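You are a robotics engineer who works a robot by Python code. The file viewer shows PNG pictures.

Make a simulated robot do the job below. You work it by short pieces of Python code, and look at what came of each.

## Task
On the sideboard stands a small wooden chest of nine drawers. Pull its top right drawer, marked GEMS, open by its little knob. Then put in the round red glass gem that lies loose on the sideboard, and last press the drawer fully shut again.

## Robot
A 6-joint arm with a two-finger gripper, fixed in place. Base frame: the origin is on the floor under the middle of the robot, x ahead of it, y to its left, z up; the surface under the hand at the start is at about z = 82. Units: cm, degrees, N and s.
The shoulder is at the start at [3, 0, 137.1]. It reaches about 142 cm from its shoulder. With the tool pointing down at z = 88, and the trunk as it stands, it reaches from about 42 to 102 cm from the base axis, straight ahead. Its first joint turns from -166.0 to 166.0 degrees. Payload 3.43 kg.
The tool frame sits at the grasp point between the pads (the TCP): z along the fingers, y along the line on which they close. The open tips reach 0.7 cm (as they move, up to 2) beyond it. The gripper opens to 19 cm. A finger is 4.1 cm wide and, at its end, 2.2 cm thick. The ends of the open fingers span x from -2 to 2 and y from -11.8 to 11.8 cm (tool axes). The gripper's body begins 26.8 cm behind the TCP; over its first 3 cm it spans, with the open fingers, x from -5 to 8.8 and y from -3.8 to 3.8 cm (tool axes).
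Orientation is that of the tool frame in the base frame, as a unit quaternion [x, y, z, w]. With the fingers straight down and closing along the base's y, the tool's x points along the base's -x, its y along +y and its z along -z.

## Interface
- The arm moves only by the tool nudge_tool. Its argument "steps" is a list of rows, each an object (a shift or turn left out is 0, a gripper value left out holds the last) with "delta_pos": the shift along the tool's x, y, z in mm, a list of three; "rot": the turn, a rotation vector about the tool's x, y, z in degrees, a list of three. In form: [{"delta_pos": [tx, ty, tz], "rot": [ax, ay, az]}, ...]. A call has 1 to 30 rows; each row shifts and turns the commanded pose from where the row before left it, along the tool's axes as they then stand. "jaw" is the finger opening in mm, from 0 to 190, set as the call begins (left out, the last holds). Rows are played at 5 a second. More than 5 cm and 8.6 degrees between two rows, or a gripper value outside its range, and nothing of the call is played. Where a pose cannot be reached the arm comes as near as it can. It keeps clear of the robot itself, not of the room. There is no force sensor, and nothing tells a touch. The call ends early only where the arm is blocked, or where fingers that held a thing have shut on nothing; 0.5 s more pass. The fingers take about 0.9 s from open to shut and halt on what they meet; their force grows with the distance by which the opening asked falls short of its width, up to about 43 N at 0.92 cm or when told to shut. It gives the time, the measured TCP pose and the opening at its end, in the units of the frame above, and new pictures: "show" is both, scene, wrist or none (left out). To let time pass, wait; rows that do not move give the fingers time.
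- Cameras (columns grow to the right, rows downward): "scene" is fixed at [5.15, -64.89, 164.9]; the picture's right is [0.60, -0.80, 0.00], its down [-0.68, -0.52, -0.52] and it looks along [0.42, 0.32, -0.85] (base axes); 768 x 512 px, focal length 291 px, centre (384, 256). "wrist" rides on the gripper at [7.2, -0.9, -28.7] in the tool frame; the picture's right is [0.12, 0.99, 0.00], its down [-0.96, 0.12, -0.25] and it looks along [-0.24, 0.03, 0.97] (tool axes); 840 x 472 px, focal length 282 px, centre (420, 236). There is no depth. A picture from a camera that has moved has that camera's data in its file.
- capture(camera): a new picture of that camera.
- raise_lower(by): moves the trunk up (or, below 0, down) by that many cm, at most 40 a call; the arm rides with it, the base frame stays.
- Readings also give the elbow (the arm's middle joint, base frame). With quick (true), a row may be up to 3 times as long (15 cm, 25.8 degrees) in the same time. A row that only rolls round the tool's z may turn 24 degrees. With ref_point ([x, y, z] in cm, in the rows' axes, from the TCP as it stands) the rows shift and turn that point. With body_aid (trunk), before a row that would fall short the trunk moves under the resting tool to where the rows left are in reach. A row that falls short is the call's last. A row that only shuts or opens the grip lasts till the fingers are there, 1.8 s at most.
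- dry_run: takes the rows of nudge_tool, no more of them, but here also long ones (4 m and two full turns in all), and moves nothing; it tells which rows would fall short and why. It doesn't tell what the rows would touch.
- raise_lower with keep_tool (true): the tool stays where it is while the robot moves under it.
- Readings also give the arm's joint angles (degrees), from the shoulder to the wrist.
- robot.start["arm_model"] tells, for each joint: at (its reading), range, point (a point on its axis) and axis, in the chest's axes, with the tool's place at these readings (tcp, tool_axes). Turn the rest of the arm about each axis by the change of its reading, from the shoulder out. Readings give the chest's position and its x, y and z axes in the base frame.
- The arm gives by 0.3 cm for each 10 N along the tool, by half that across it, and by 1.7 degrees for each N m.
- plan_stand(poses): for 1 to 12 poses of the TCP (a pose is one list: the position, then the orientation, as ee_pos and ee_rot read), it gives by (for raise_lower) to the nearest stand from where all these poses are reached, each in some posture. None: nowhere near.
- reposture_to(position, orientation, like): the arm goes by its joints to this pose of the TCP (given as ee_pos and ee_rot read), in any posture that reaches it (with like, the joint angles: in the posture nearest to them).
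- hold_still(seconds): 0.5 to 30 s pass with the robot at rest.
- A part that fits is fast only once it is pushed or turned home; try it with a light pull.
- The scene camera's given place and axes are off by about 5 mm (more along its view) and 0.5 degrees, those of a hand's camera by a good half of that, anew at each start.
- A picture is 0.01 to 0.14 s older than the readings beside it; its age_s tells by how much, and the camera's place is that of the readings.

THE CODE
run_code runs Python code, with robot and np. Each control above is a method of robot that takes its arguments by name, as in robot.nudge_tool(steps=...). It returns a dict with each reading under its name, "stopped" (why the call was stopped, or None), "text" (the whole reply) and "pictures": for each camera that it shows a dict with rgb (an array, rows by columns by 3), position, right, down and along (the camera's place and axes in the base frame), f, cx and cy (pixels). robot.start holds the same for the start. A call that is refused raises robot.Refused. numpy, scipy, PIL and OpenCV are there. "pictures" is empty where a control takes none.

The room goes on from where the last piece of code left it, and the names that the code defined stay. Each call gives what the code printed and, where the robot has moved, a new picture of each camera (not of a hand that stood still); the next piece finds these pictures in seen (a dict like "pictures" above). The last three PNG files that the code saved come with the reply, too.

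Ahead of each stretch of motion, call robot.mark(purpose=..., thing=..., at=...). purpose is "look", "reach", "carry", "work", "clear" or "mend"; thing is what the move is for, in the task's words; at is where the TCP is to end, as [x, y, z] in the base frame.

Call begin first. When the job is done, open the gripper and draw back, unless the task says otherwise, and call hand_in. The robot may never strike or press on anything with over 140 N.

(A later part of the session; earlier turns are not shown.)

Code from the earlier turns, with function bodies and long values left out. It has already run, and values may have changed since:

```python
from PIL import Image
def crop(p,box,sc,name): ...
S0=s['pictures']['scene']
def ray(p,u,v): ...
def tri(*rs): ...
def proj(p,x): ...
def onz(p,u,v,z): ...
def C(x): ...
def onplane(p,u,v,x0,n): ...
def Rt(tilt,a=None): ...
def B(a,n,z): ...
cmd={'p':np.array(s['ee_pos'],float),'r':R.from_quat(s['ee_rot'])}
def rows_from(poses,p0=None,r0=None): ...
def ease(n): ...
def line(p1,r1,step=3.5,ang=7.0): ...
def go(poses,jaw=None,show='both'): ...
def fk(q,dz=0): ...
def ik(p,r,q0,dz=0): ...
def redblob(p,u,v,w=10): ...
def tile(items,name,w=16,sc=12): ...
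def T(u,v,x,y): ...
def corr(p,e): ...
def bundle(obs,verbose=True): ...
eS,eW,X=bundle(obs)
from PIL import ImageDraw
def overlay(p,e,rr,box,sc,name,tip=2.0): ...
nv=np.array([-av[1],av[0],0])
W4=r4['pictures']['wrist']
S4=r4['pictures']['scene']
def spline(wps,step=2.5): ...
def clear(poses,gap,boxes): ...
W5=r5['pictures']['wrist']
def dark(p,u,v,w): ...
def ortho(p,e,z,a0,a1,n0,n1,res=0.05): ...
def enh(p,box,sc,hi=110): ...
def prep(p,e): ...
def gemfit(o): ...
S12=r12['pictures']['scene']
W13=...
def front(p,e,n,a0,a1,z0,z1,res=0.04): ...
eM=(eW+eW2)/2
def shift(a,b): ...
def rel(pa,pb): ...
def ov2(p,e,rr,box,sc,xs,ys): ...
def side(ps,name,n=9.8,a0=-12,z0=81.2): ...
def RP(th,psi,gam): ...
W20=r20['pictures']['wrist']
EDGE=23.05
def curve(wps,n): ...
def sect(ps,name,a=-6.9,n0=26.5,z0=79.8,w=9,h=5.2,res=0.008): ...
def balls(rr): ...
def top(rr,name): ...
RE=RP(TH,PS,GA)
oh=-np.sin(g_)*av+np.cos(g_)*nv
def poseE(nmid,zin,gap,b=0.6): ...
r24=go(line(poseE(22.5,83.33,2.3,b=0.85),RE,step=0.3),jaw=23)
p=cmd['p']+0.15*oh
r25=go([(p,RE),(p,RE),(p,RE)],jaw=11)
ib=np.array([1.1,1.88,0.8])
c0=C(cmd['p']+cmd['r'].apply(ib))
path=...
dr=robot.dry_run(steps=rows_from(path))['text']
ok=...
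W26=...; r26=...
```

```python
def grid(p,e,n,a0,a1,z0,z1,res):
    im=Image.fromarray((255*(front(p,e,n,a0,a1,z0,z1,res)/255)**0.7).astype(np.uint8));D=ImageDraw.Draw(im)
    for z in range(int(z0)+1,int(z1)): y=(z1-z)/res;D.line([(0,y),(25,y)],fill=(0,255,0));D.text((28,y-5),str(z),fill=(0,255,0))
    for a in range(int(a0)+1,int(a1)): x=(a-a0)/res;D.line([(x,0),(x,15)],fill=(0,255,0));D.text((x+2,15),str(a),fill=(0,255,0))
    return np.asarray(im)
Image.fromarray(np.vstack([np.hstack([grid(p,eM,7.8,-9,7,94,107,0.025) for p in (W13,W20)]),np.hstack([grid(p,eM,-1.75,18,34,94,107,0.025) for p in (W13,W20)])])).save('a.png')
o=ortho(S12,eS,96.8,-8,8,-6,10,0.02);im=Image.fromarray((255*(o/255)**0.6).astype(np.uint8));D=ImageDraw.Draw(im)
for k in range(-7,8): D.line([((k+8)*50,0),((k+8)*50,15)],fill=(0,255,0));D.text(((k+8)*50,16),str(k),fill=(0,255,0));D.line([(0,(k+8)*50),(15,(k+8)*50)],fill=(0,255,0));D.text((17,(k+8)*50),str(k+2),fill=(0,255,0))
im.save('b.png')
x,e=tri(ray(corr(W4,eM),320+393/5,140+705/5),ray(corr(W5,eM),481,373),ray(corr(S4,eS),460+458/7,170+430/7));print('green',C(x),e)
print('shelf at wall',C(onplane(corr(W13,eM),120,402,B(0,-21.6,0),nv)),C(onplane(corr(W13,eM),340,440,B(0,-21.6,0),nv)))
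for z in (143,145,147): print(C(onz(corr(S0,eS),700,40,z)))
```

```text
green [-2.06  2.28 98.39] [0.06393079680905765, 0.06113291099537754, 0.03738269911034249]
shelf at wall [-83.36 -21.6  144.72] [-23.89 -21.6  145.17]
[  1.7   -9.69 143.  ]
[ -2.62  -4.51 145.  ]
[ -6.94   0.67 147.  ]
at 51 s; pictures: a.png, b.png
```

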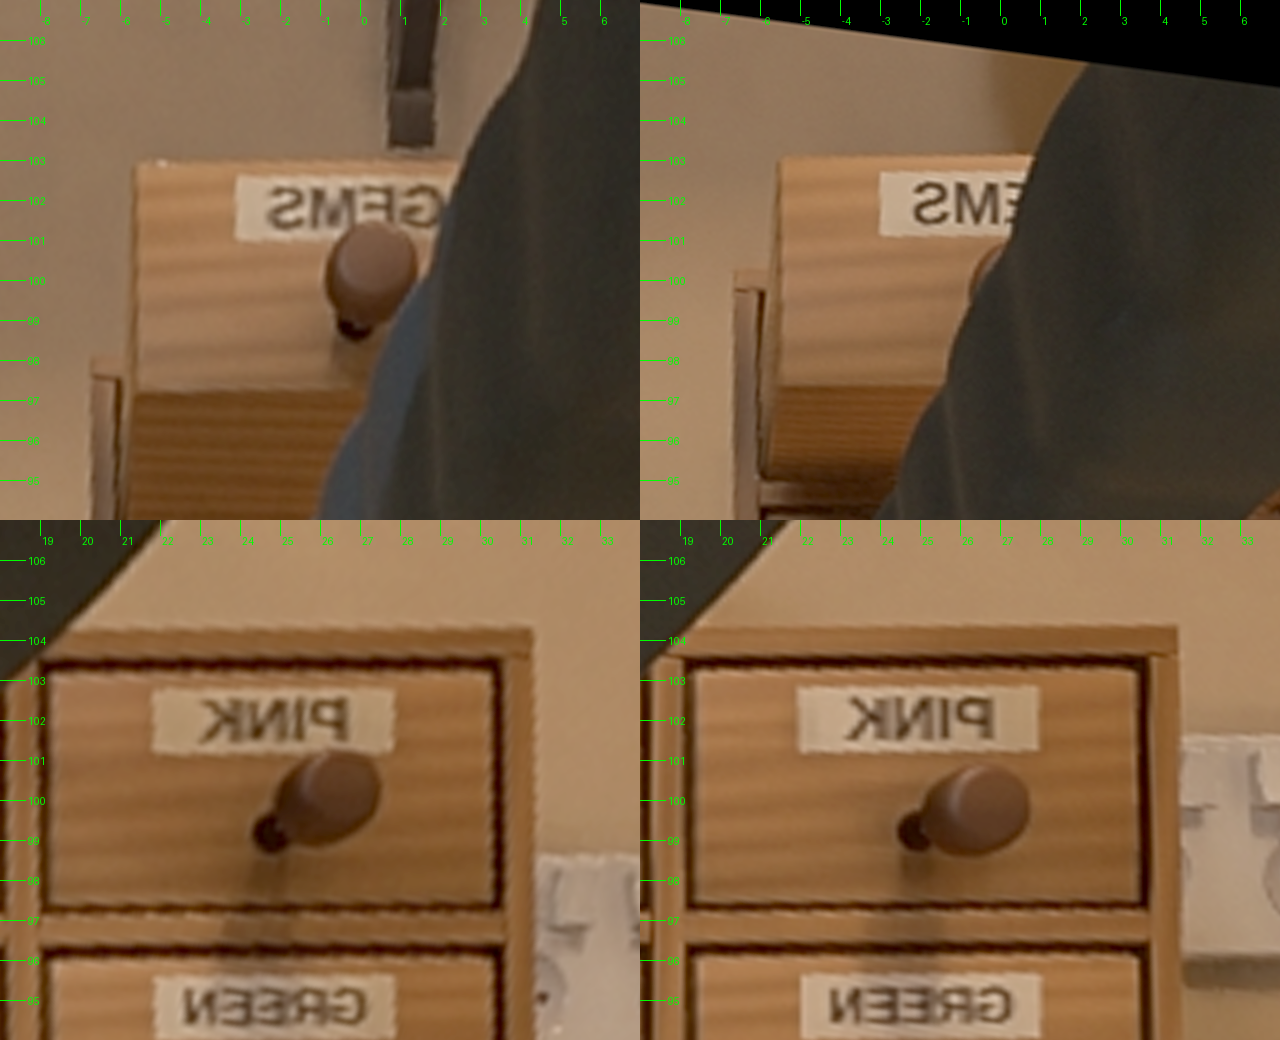

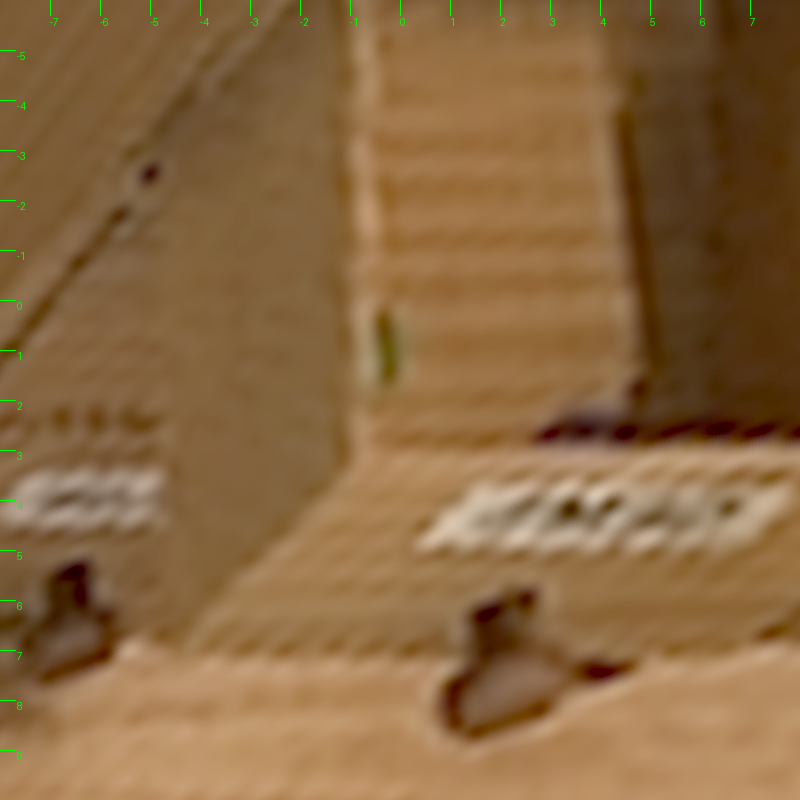

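```python
c0=C(cmd['p'])
path=curve([(0,*c0,68,0,32),(0.5,-7.0,16.0,85.4,59,0,62),(1,-6.0,14.5,85.6,45,0,87)],12)
def ph2():
    return curve([(0,-6,14.5,85.6,45,0,87),(0.35,-3.0,15.0,98,45,0,88.5),(0.62,-0.5,12.5,106.3,45,0,90),(0.8,0,8.3,107.9,45,0,90),(1,0,3.95,104.5,45,0,90)],15)
q=np.array(r26['joint angles'])
for x,r in path+ph2():
    q=ik(x,r,q);print(q,C(x))
boxes={'front':((-5.7,7.0,97.2),(5.7,7.8,103.3)),'knob':((-1.05,7.8,98.1),(1.05,10.2,100.3)),'top':((-6.6,-19,103.5),(32,-1.7,104.4))}
clear(ph2(),1.3,boxes)
dr=robot.dry_run(steps=rows_from(path+ph2()+[(B(0,-0.05,100.5),Rt(45))]))['text'];print(dr)
if dr.startswith('every row'):
    r27=go(path)
    W27=r27['pictures']['wrist']
    Image.fromarray(np.hstack([enh(p,(400,200,450,265),12,170) for p in (W26,W27)])).save('b.png')
```

```text
[ 20.44  78.24  -0.   102.91  79.76 -67.69   1.18] [-7.78 18.07 85.32]
[ 21.28  77.48   0.   106.49  73.75 -67.62   4.11] [-7.69 17.74 85.33]
[ 22.75  76.56   0.   110.79  65.83 -68.06   7.34] [-7.55 17.34 85.34]
[ 25.02  75.53   0.   115.25  56.57 -69.11  10.  ] [-7.39 16.89 85.35]
[ 28.12  74.37   0.   119.36  46.63 -70.42  11.3 ] [-7.2  16.43 85.38]
[ 31.88  73.06   0.   122.7   36.67 -71.28  10.87] [-7.  16.  85.4]
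[ 35.97  71.48  -0.   125.04  27.19 -70.82   8.94] [-6.79 15.61 85.43]
[ 39.93  69.63   0.   126.3   18.68 -68.53   6.23] [-6.58 15.26 85.47]
[ 43.32  67.72   0.   126.61  11.55 -64.77   3.63] [-6.39 14.97 85.51]
[ 45.89  66.     0.   126.26   5.99 -60.44   1.66] [-6.22 14.75 85.55]
[ 47.62  64.69  -0.   125.63   2.01 -56.55   0.46] [-6.08 14.59 85.58]
[ 48.56  63.89  -0.   125.1   -0.34 -53.97  -0.11] [-6.  14.5 85.6]
[ 48.36  62.69   0.   125.87  -0.25 -53.53  -0.09] [-5.76 14.61 86.69]
[ 48.05  60.82  -0.   126.95  -0.13 -52.75  -0.06] [-5.39 14.75 88.38]
[ 47.63  58.41   0.   128.17   0.03 -51.56  -0.03] [-4.89 14.88 90.52]
[ 47.13  55.58  -0.   129.35   0.22 -49.91  -0.01] [-4.29 14.96 93.01]
[ 46.56  52.47  -0.   130.38   0.43 -47.83  -0.01] [-3.61 15.   95.72]
[ 45.93  49.19  -0.   131.2    0.66 -45.36  -0.03] [-2.85 14.99 98.55]
[ 45.22  45.57  -0.   131.2    0.81 -41.74  -0.1 ] [ -1.91  14.5  101.75]
[ 44.54  42.43   0.   130.19   0.98 -37.59  -0.21] [ -1.    13.51 104.71]
[ 44.07  40.83  -0.   128.6    1.39 -34.4   -0.4 ] [ -0.44  12.29 106.48]
[ 43.78  40.43   0.   125.92   1.9  -31.33  -0.67] [ -0.13  10.38 107.48]
[ 43.7   40.79  -0.   123.06   2.17 -28.83  -0.89] [ -0.     8.36 107.9 ]
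[ 43.74  41.87   0.   120.82   2.19 -27.67  -0.96] [  0.     6.8  107.47]
[ 43.77  43.4    0.   118.94   2.17 -27.32  -0.97] [  0.     5.52 106.45]
[ 43.79  44.88   0.   117.48   2.14 -27.34  -0.95] [  0.     4.56 105.34]
[ 43.81  45.94  -0.   116.52   2.11 -27.44  -0.93] [  0.     3.95 104.5 ]
front [10.02  8.94  7.52  5.83  4.42  4.2   3.75  3.16  3.43  2.78  1.81  1.27
  1.19  1.09  0.93]
knob [9.02 7.91 6.47 4.78 2.9  1.8  2.04 3.46 3.93 4.29 4.7  4.37 3.93 3.76
 3.6 ]
top [21.19 20.11 18.7  17.16 15.71 14.54 13.36 12.3  11.3   9.7   8.    6.42
  4.82  3.51  2.76]
every row is in reach
time_s: 54.0
ee_pos: [56.35, -60.02, 85.73]
ee_rot: [0.376, 0.844, -0.156, 0.349]
finger_gap: 1.3
joint angles: [48.5, 63.5, 0.0, 125.4, -0.2, -54.0, -0.3]
elbow: [38.19, -39.73, 158.12]
joints allow a turn about the tool's z of: [170.0, -170.0]
trunk travel left (down, up): [-34.8, 9.2]
chest position: [0.23, 0.03, 136.87]
chest axes: [[1.0, 0.0, -0.0009], [0.0, 1.0, 0.0001], [0.0009, -0.0001, 1.0]]
stopped None err [0.14 0.02 0.13] [-0.04  0.05 -0.11] chest frame [-5.89 14.42 85.73]
at 54 s; pictures: scene, wrist, b.png
```

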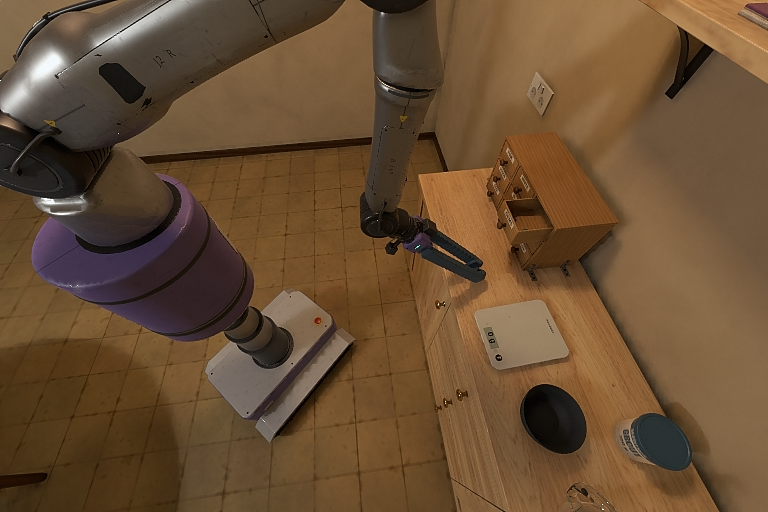

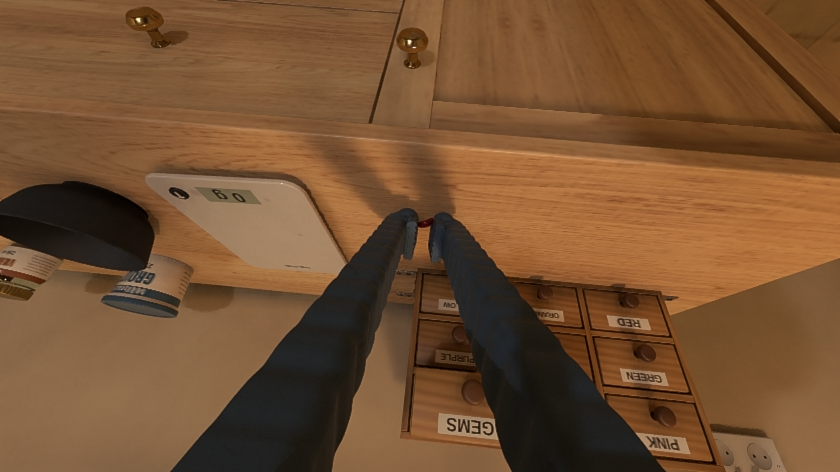

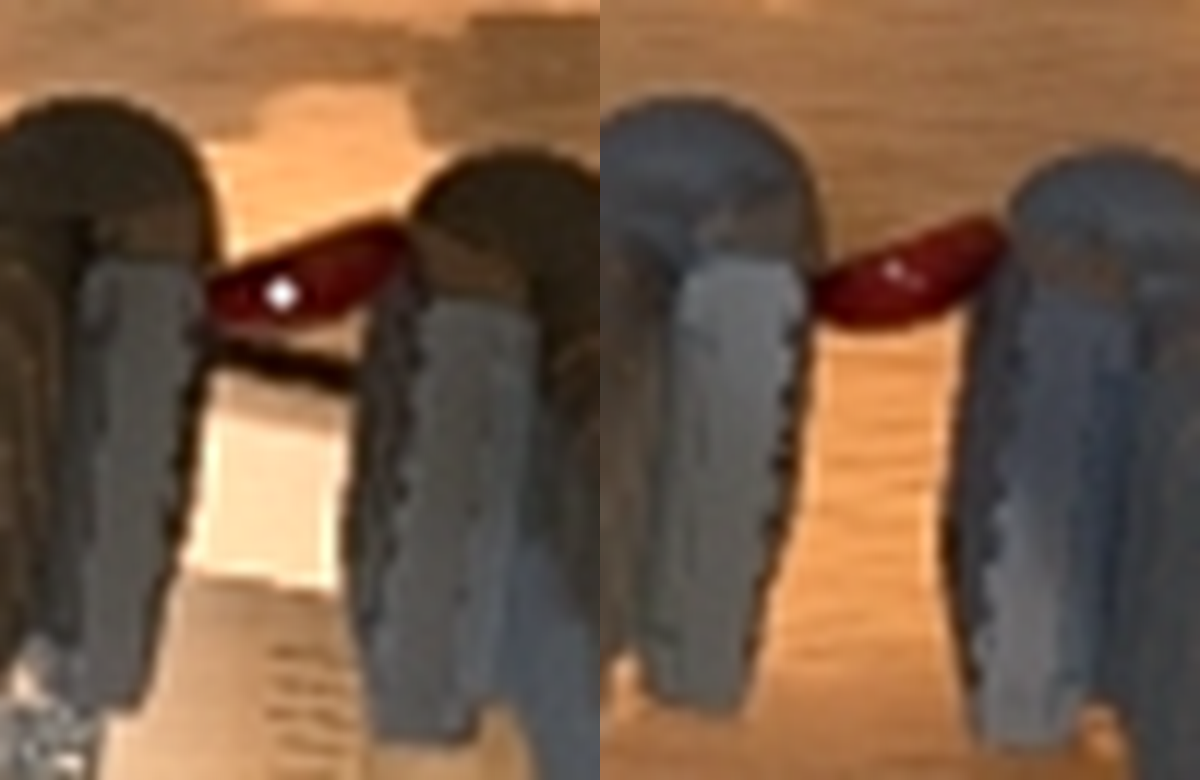

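```python
path=curve([(0,-6,14.5,85.6,45,0,87),(0.35,-3.0,15.4,98,45,0,88.5),(0.62,-0.5,12.5,106.6,45,0,90),(0.8,0,8.0,108.2,44,0,90),(1,-0.1,3.5,104.4,43,0,90)],20)
clear(path,1.3,boxes)
robot.mark(purpose='carry',thing='round red glass gem into the GEMS drawer',at=B(-0.1,0,100.6).tolist())
r28=go(path)
W28=r28['pictures']['wrist'];crop(W28,(330,170,520,320),6,'b.png');crop(r28['pictures']['scene'],(480,175,570,255),11,'a.png')
```

```text
front [10.28  9.65  8.81  7.77  6.57  5.36  4.65  4.6   4.26  3.56  3.5   3.64
  3.13  2.33  1.97  1.57  1.52  1.49  1.35  1.21]
knob [9.29 8.63 7.77 6.72 5.51 4.16 2.74 2.2  2.04 3.17 3.95 4.17 4.42 4.89
 4.97 4.67 4.31 4.11 3.98 3.84]
top [21.46 20.82 19.98 18.96 17.86 16.76 15.75 14.91 13.97 13.05 12.17 11.34
 10.1   8.7   7.46  6.19  4.88  3.69  2.8   2.3 ]
time_s: 58.5
ee_pos: [68.2, -63.75, 104.55]
ee_rot: [0.354, 0.859, -0.141, 0.341]
finger_gap: 1.3
joint angles: [44.0, 45.4, 0.0, 114.8, 2.0, -23.6, -1.1]
elbow: [34.61, -30.4, 173.81]
joints allow a turn about the tool's z of: [170.0, -170.0]
trunk travel left (down, up): [-34.8, 9.2]
chest position: [0.19, 0.06, 136.88]
chest axes: [[1.0, 0.0, -0.0006], [0.0, 1.0, -0.0001], [0.0006, 0.0001, 1.0]]
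stopped None err [ 0.05 -0.07  0.15] [-0.2  -0.32 -0.28] chest frame [ -0.12   3.42 104.55]
at 58 s; pictures: scene, wrist, b.png, a.png
```

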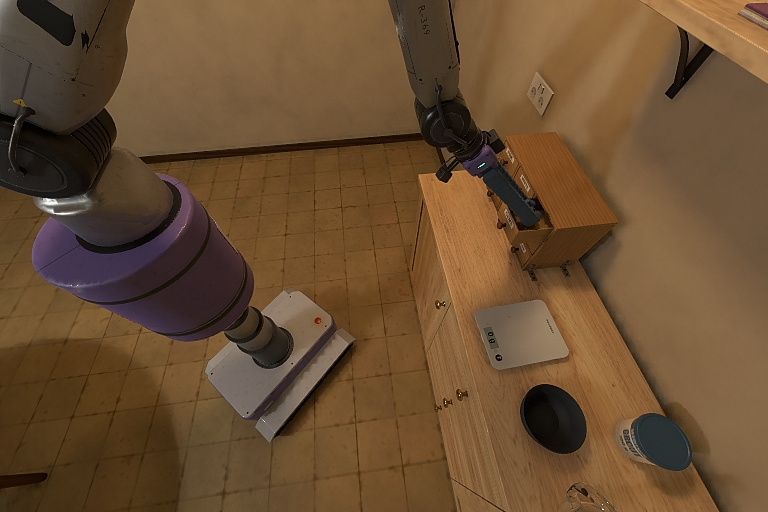

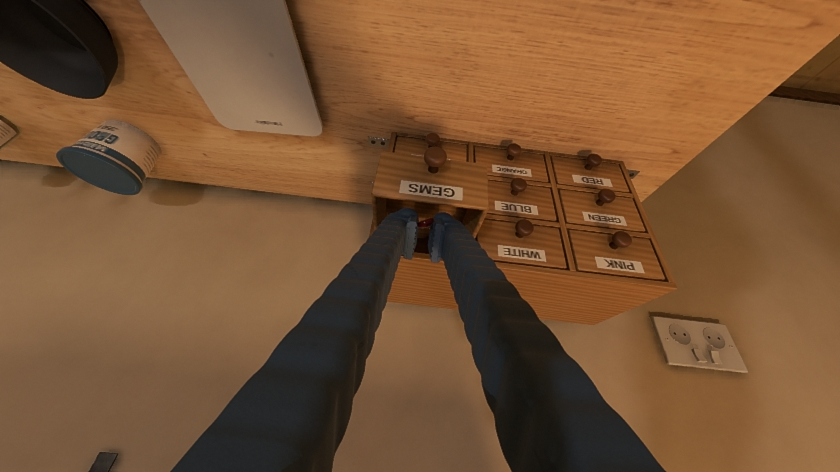

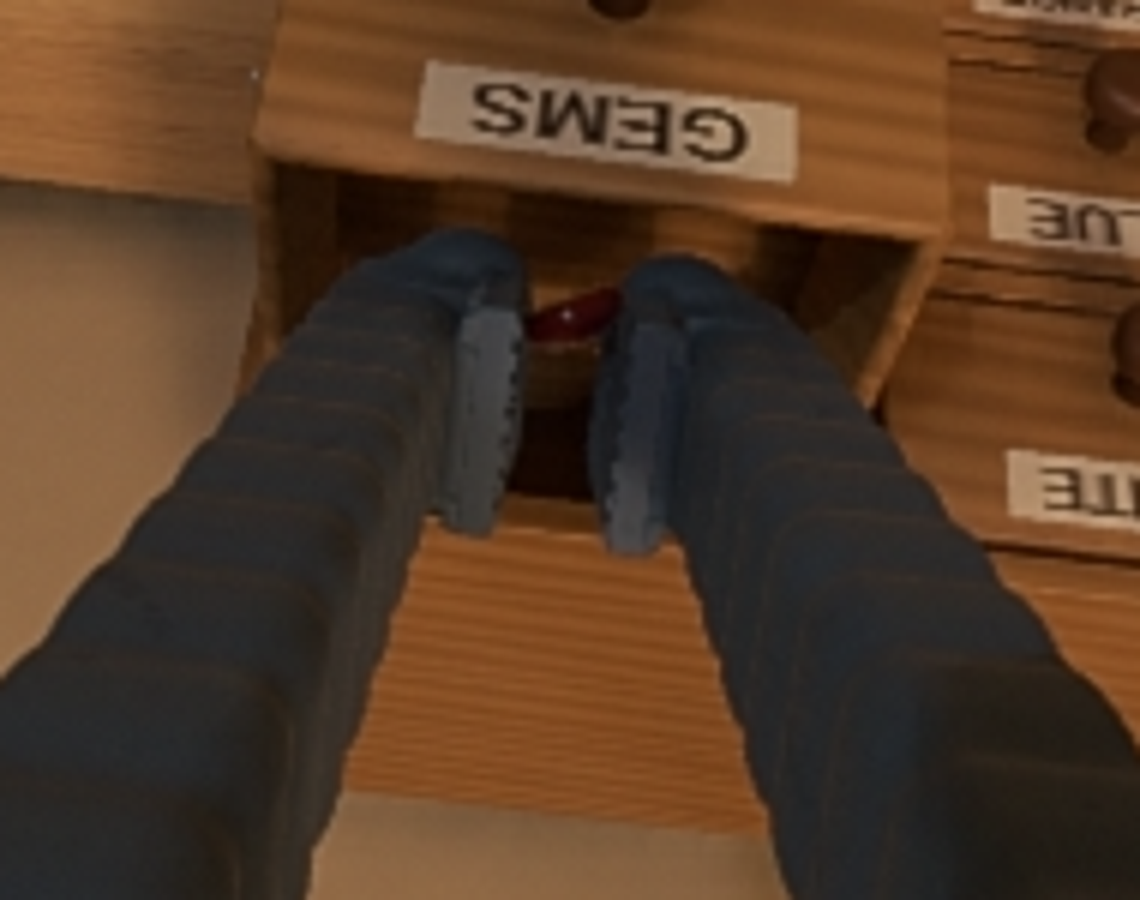

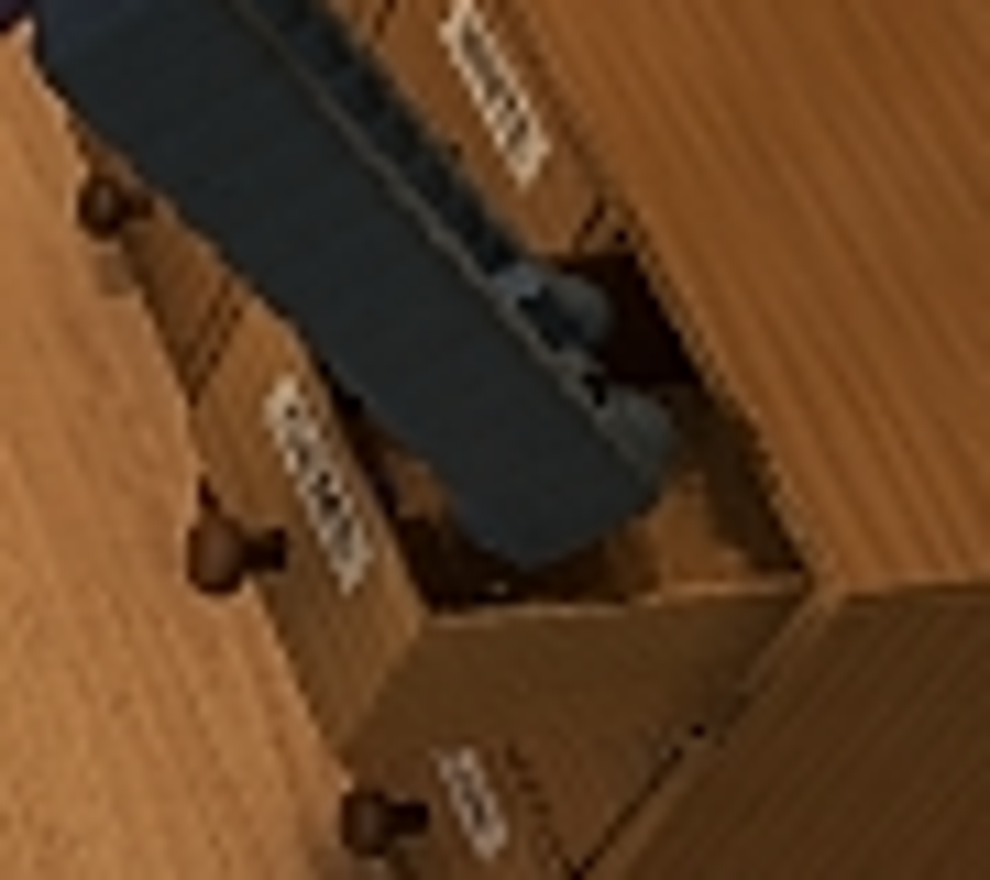

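```python
R43=Rt(43)
r29=go(line(B(-0.1,0.15,100.7),R43,step=1.1),show='wrist')
print(r29['finger_gap'])
robot.mark(purpose='clear',thing='round red glass gem',at=cmd['p'].tolist())
r30=go([(cmd['p'],cmd['r'])],jaw=22)
Image.fromarray(np.hstack([enh(r['pictures']['wrist'],(390,180,460,280),9,130) for r in (r29,r30)])).save('b.png')
```

```text
time_s: 60.3
ee_pos: [70.58, -66.03, 100.87]
ee_rot: [0.355, 0.859, -0.142, 0.34]
finger_gap: 1.3
joint angles: [44.1, 50.4, 0.0, 109.3, 1.9, -23.0, -1.1]
elbow: [36.83, -32.44, 169.94]
joints allow a turn about the tool's z of: [170.0, -170.0]
trunk travel left (down, up): [-34.8, 9.2]
chest position: [0.2, 0.05, 136.87]
chest axes: [[1.0, 0.0, -0.0007], [0.0, 1.0, 0.0], [0.0007, 0.0, 1.0]]
stopped None err [0.06 0.02 0.17] [-0.02 -0.25 -0.23] chest frame [ -0.04   0.12 100.87]
1.3
time_s: 60.8
ee_pos: [70.56, -66.03, 100.81]
ee_rot: [0.357, 0.86, -0.141, 0.337]
finger_gap: 2.21
joint angles: [44.0, 50.3, 0.0, 108.8, 1.9, -22.0, -1.1]
elbow: [36.78, -32.47, 169.96]
joints allow a turn about the tool's z of: [170.0, -170.0]
trunk travel left (down, up): [-34.8, 9.2]
chest position: [0.22, 0.04, 136.87]
chest axes: [[1.0, 0.0, -0.0008], [0.0, 1.0, 0.0001], [0.0008, -0.0001, 1.0]]
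stopped None err [0.04 0.02 0.11] [ 0.07  0.16 -0.09] chest frame [ -0.05   0.14 100.81]
at 61 s; pictures: scene, wrist, b.png
```

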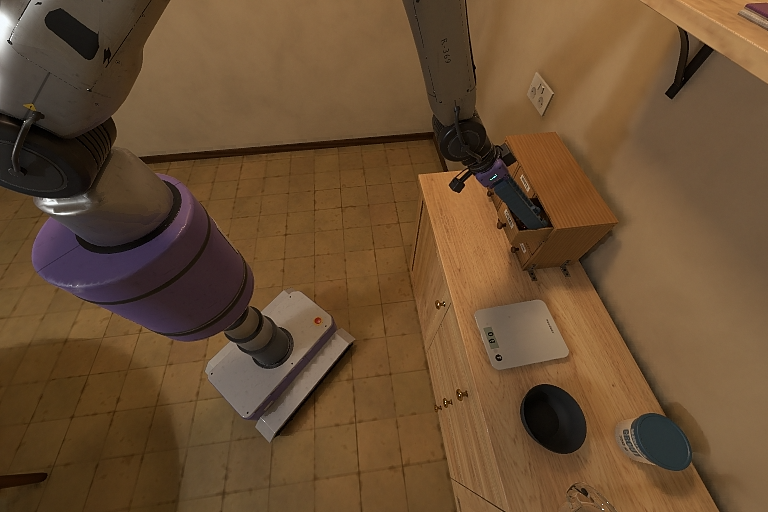

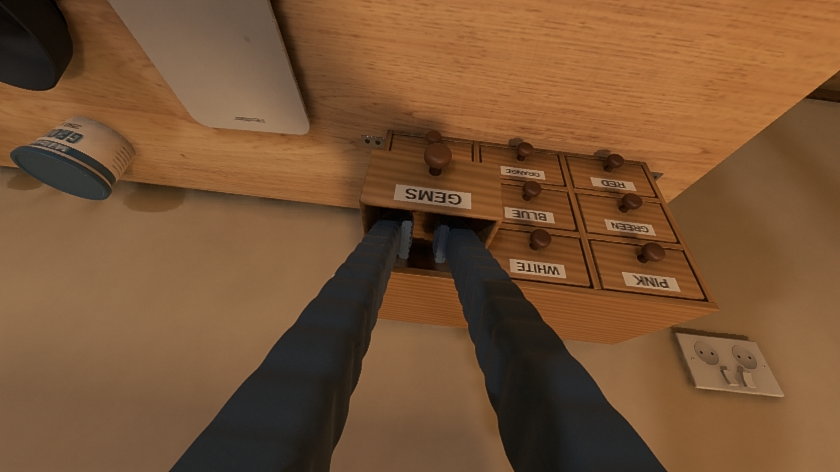

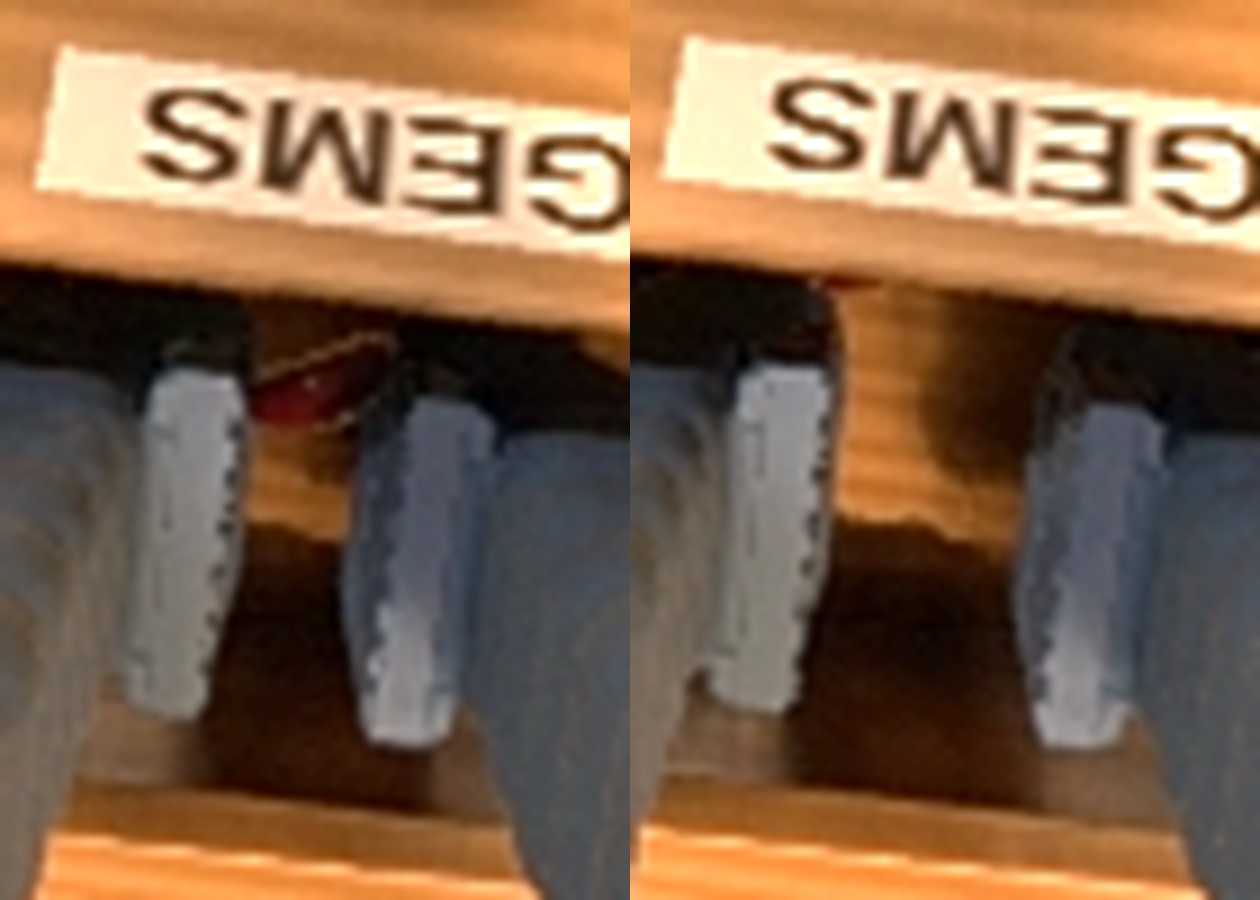

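```python
robot.mark(purpose='clear',thing='GEMS drawer',at=B(-0.1,5.8,106.9).tolist())
r31=go(line(B(-0.1,5.8,106.9),R43,step=1.8),show='wrist')
path=curve([(0,-0.1,5.8,106.9,43,0,90),(0.3,-0.08,10.2,107.3,43,0,90),(0.62,-0.05,13.6,104.2,43,0,90),(1,-0.05,14.0,98.95,43,0,90)],10)
clear(path,1.0,boxes)
robot.mark(purpose='reach',thing='knob of the GEMS drawer',at=path[-1][0].tolist())
r32=go(path,jaw=0)
Image.fromarray(np.hstack([enh(p,(495,190,560,250),10,190) for p in (S12,r32['pictures']['scene'])])).save('a.png')
Image.fromarray(np.hstack([enh(r['pictures']['wrist'],(370,170,480,320),6,170) for r in (r31,r32)])).save('b.png')
```

```text
time_s: 62.6
ee_pos: [66.8, -62.06, 107.03]
ee_rot: [0.356, 0.86, -0.141, 0.338]
finger_gap: 2.21
joint angles: [43.9, 42.0, 0.0, 117.8, 2.1, -22.7, -1.1]
elbow: [32.97, -28.89, 176.35]
joints allow a turn about the tool's z of: [170.0, -170.0]
trunk travel left (down, up): [-34.8, 9.2]
chest position: [0.19, 0.04, 136.87]
chest axes: [[1.0, 0.0, -0.0006], [0.0, 1.0, 0.0], [0.0006, 0.0, 1.0]]
stopped None err [ 0.27 -0.01  0.13] [-0.01  0.04 -0.17] chest frame [  0.08   5.6  107.03]
front [0.9  1.07 2.1  3.   3.16 3.01 3.13 3.25 3.29 3.3 ]
knob [4.   4.04 4.1  4.02 3.73 3.08 2.08 1.07 0.89 0.9 ]
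top [ 6.02  7.27  8.73 10.22 11.65 12.43 12.67 13.   13.34 13.6 ]
time_s: 65.0
ee_pos: [60.93, -56.13, 99.26]
ee_rot: [0.356, 0.86, -0.141, 0.338]
finger_gap: 0.04
joint angles: [43.6, 47.4, 0.0, 128.8, 1.7, -39.1, -0.2]
elbow: [35.79, -30.79, 172.24]
joints allow a turn about the tool's z of: [170.0, -170.0]
trunk travel left (down, up): [-34.8, 9.2]
chest position: [0.18, 0.05, 136.88]
chest axes: [[1.0, 0.0, -0.0005], [0.0, 1.0, 0.0], [0.0005, 0.0, 1.0]]
stopped None err [0.15 0.07 0.31] [-0.01  0.04 -0.17] chest frame [ 0.1  13.95 99.26]
at 65 s; pictures: scene, wrist, a.png, b.png
```

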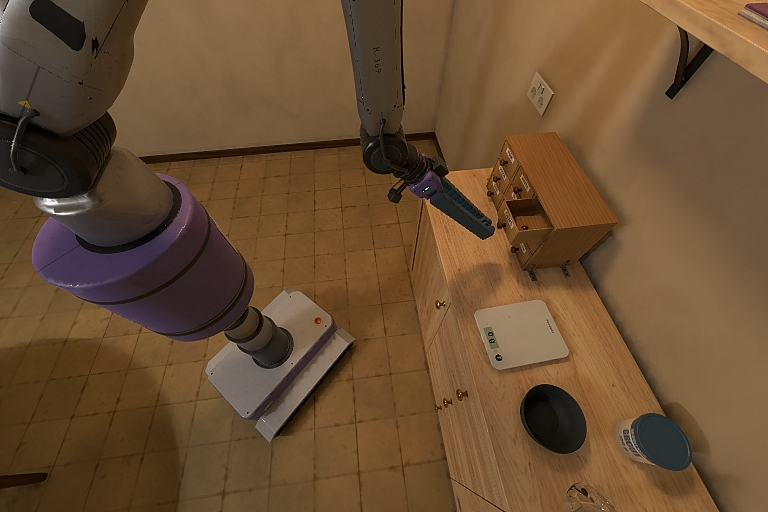

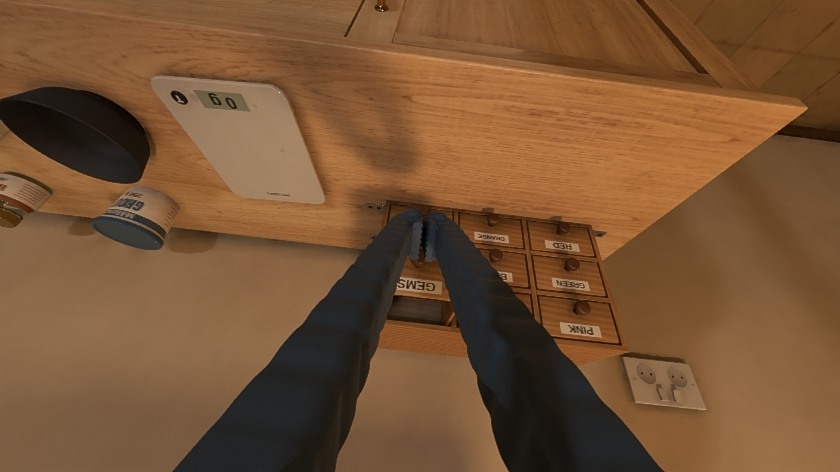

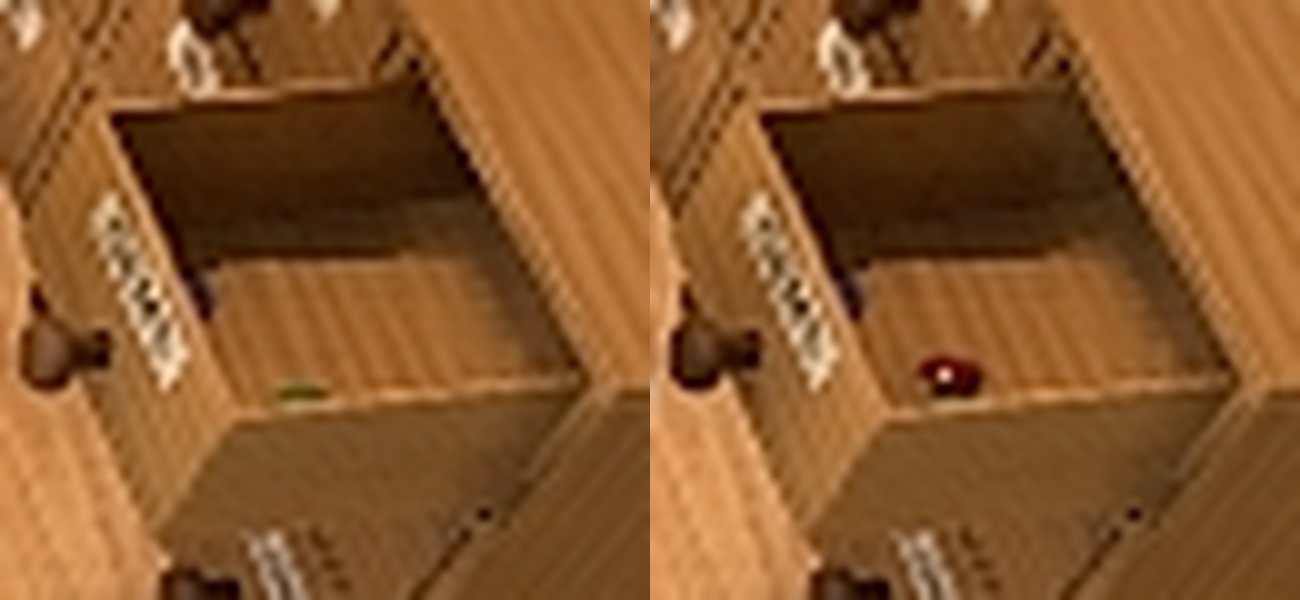

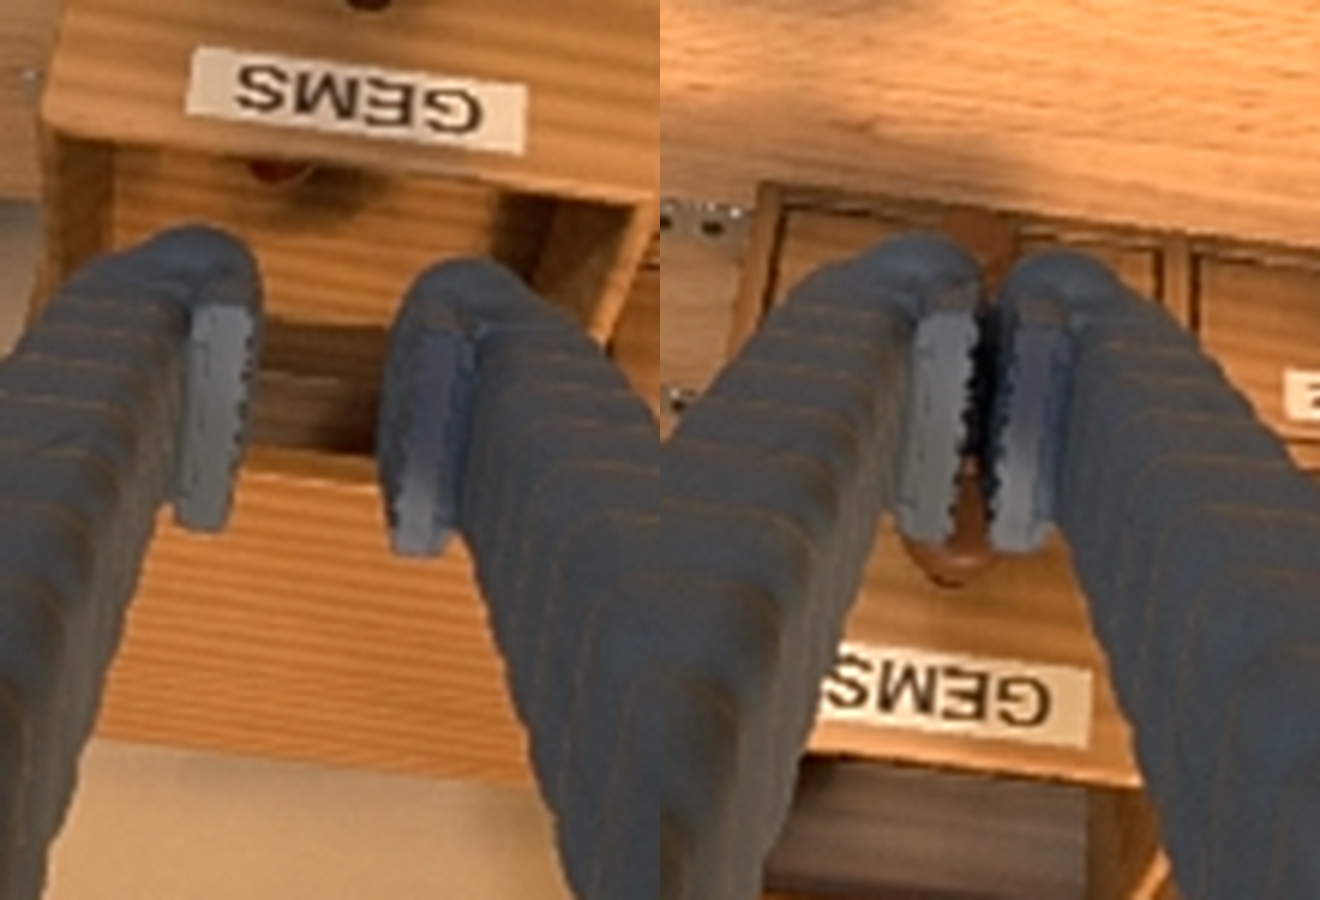

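```python
p=B(-0.1,2.7,98.85)
robot.mark(purpose='work',thing='press the GEMS drawer shut',at=p.tolist())
r33=go(line(p,R43,step=1.2))
W33=r33['pictures']['wrist'];S33=r33['pictures']['scene']
Image.fromarray(np.hstack([enh(p,(505,185,565,250),10,190) for p in (S0,S33)])).save('a.png')
crop(W33,(350,220,600,340),5,'b.png')
```

```text
time_s: 67.8
ee_pos: [68.7, -64.08, 98.8]
ee_rot: [0.356, 0.861, -0.14, 0.336]
finger_gap: 0.04
joint angles: [43.9, 50.9, 0.0, 112.6, 1.8, -26.2, -0.8]
elbow: [36.92, -32.81, 169.4]
joints allow a turn about the tool's z of: [170.0, -170.0]
trunk travel left (down, up): [-34.8, 9.2]
chest position: [0.2, 0.06, 136.87]
chest axes: [[1.0, 0.0, -0.0006], [0.0, 1.0, -0.0001], [0.0006, 0.0001, 1.0]]
stopped None err [-0.02  0.17 -0.05] [-0.05  0.32 -0.2 ] chest frame [ 0.    2.83 98.8 ]
at 68 s; pictures: scene, wrist, a.png, b.png
```

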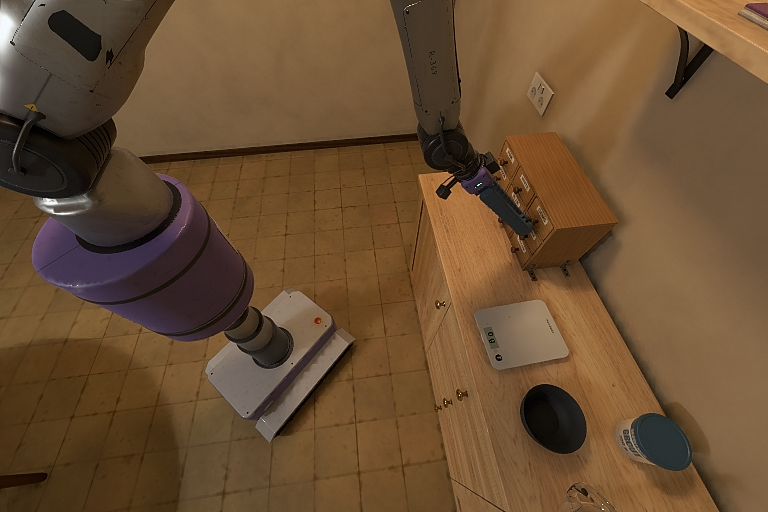

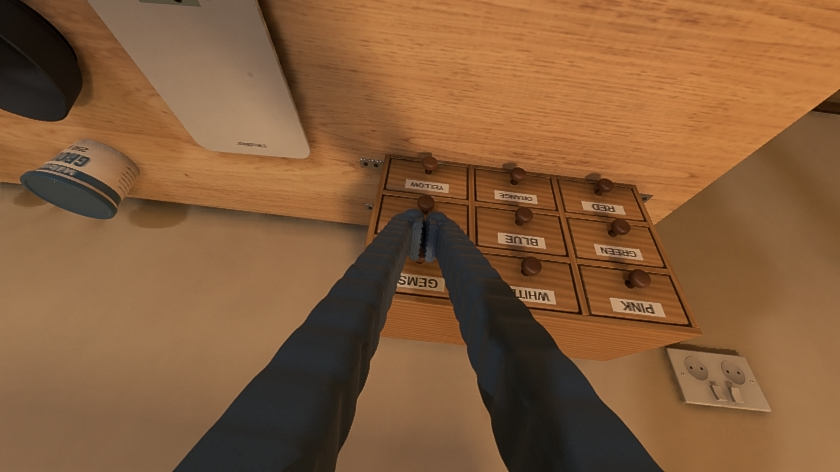

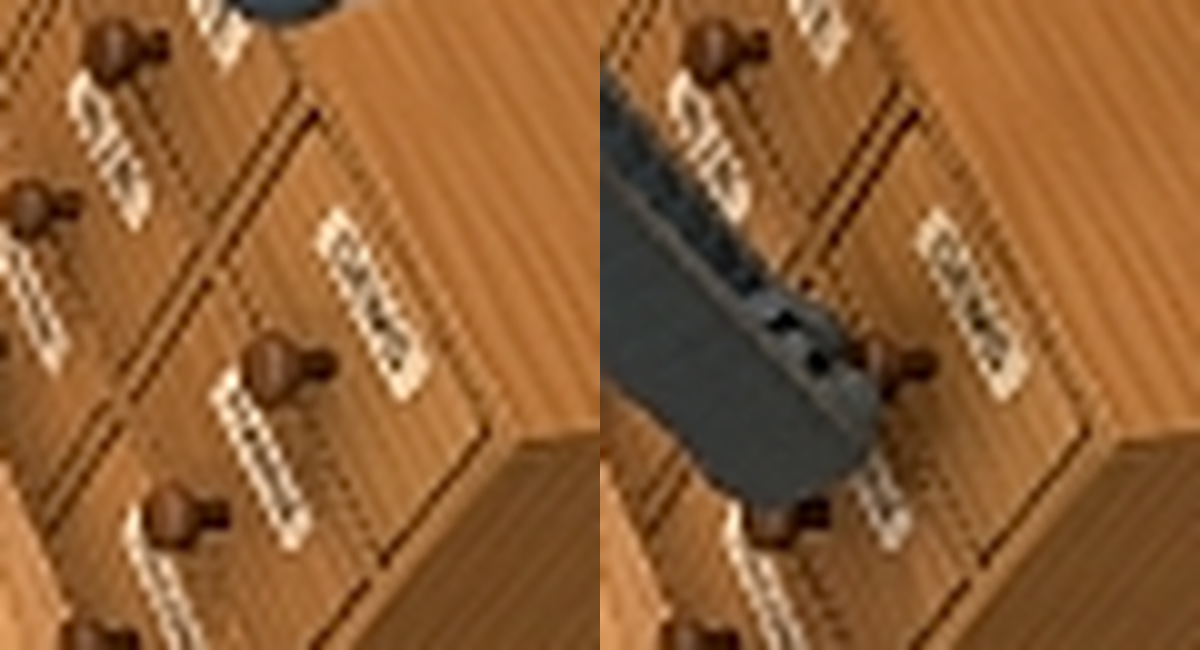

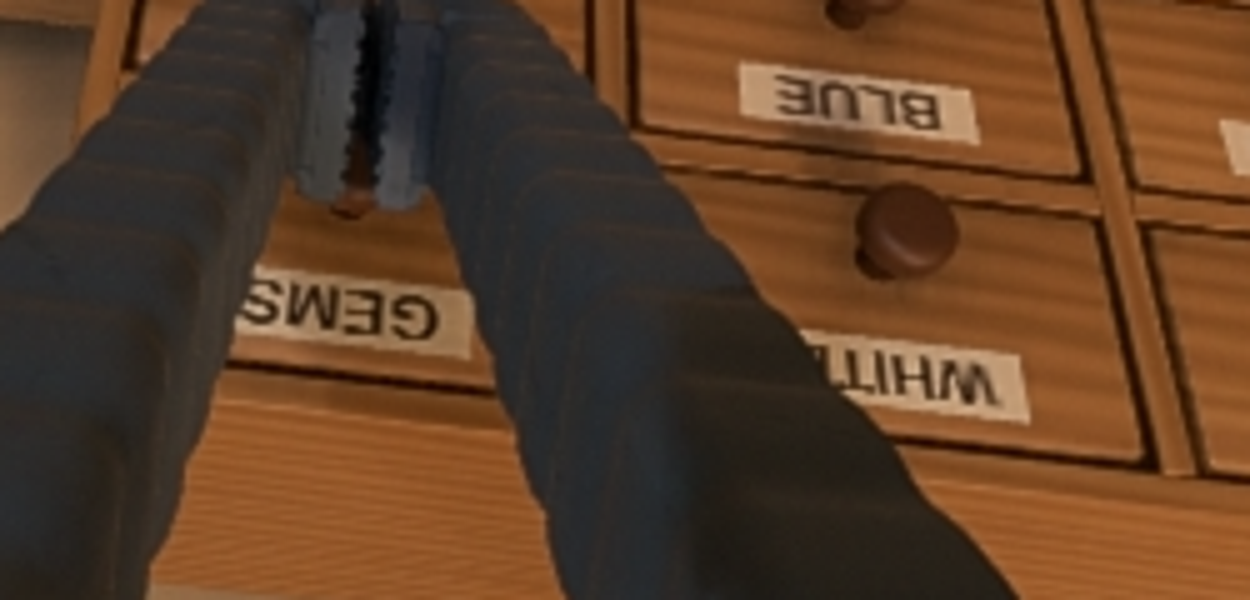

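```python
def labshift(p):
    out=[]
    for box in ((-4,4,100.6,103.3),(21,29,100.6,103.3)):
        a=front(S0,eS,-1.7,*box);b=front(p,eS,-1.7,*box);out.append(shift(a,b))
    return out
print(labshift(S33))
print('1 mm open would give',shift(front(S0,eS,-1.7,-4,4,100.6,103.3),front(S0,eS,-1.8,-4,4,100.6,103.3)))
Image.fromarray(grid(W33,eM,-1.75,-6,32,96,106,0.028)).save('b.png')
```

```text
[(array([-0.,  0.], dtype=float32), 0.96), (array([-0.,  0.], dtype=float32), 1.0)]
1 mm open would give (array([ 0.09, -0.13], dtype=float32), 0.99)
at 68 s; pictures: b.png
```

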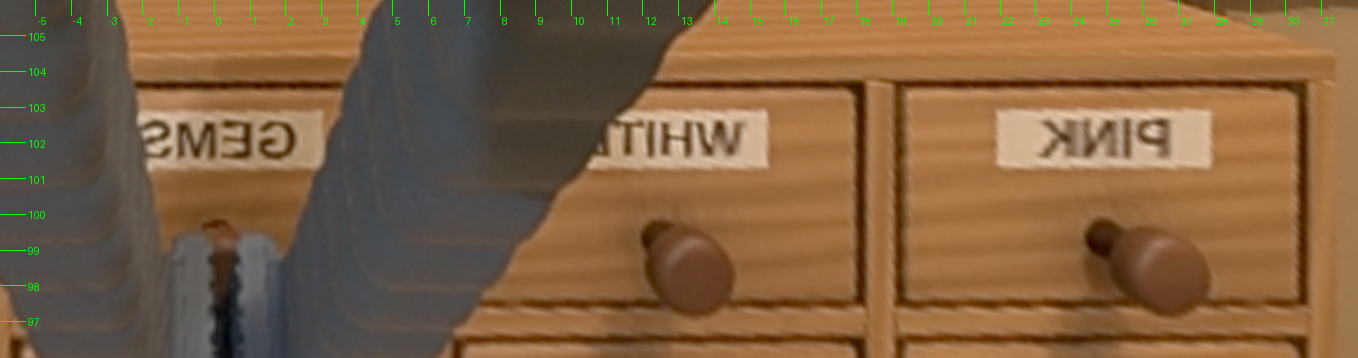

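```python
p=B(-0.1,17,109)
robot.mark(purpose='clear',thing='GEMS drawer',at=p.tolist())
r34=go(line(p,R43,step=3.0),jaw=80)
S34=r34['pictures']['scene'];print(labshift(S34))
Image.fromarray(np.hstack([enh(p,(460,120,710,512),2,230) for p in (S0,S34)])).save('a.png')
```

```text
time_s: 69.9
ee_pos: [58.54, -54.18, 109.19]
ee_rot: [0.356, 0.859, -0.143, 0.34]
finger_gap: 8.04
joint angles: [43.8, 35.3, 0.0, 133.9, 1.8, -32.6, -0.7]
elbow: [29.41, -25.46, 180.97]
joints allow a turn about the tool's z of: [170.0, -170.0]
trunk travel left (down, up): [-34.8, 9.2]
chest position: [0.18, 0.04, 136.87]
chest axes: [[1.0, 0.0, -0.0005], [0.0, 1.0, 0.0], [0.0005, 0.0, 1.0]]
stopped None err [-0.09 -0.07  0.19] [ 0.12 -0.27 -0.17] chest frame [ -0.22  17.01 109.19]
[(array([-0.01, -0.  ], dtype=float32), 0.98), (array([-0.,  0.], dtype=float32), 1.0)]
at 70 s; pictures: scene, wrist, a.png
```

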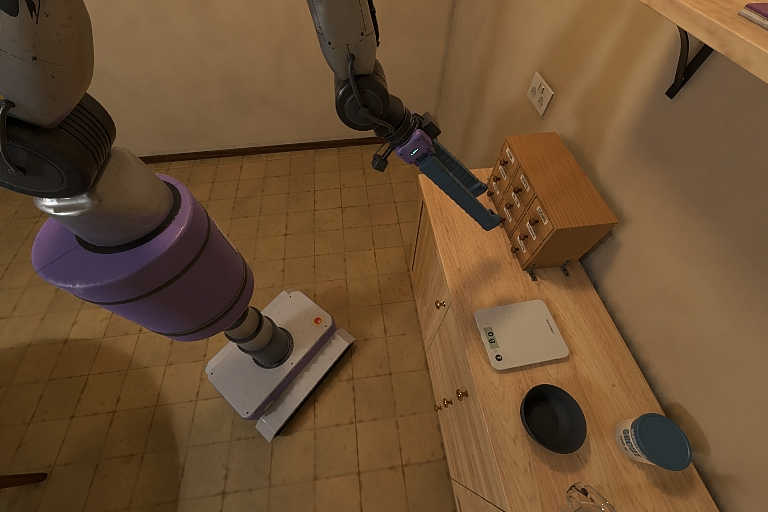

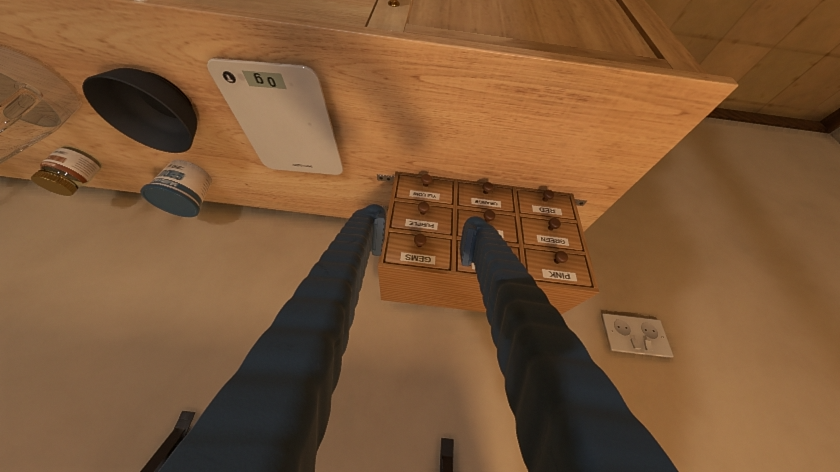

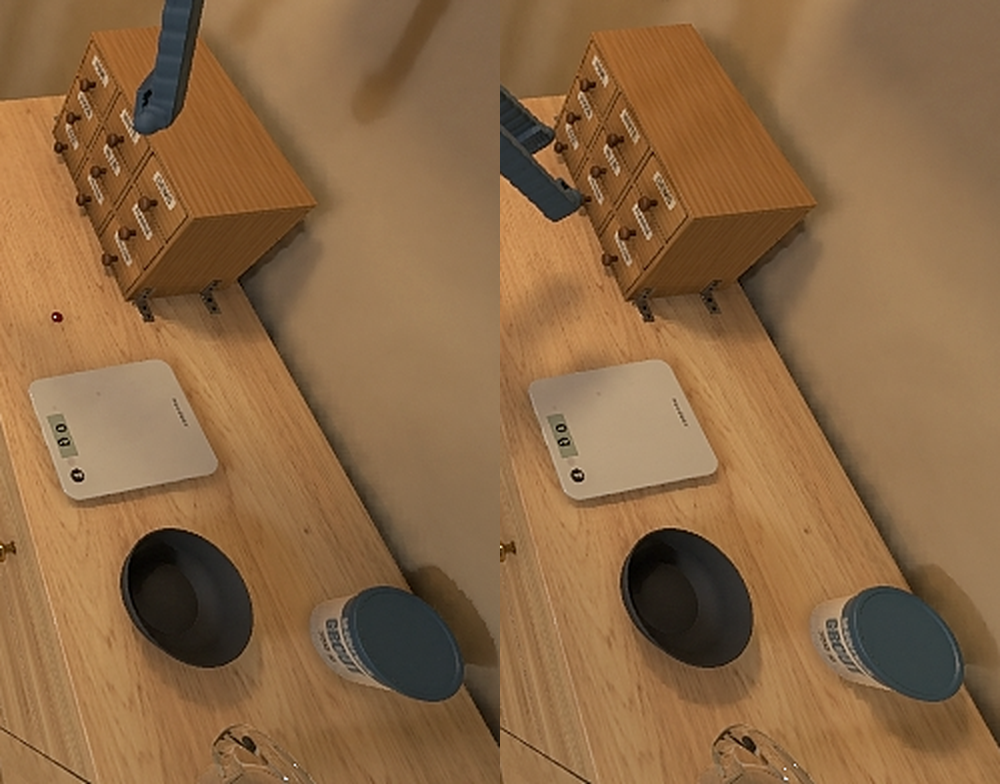

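Request:
hand_in()

```text
Handed in.
```

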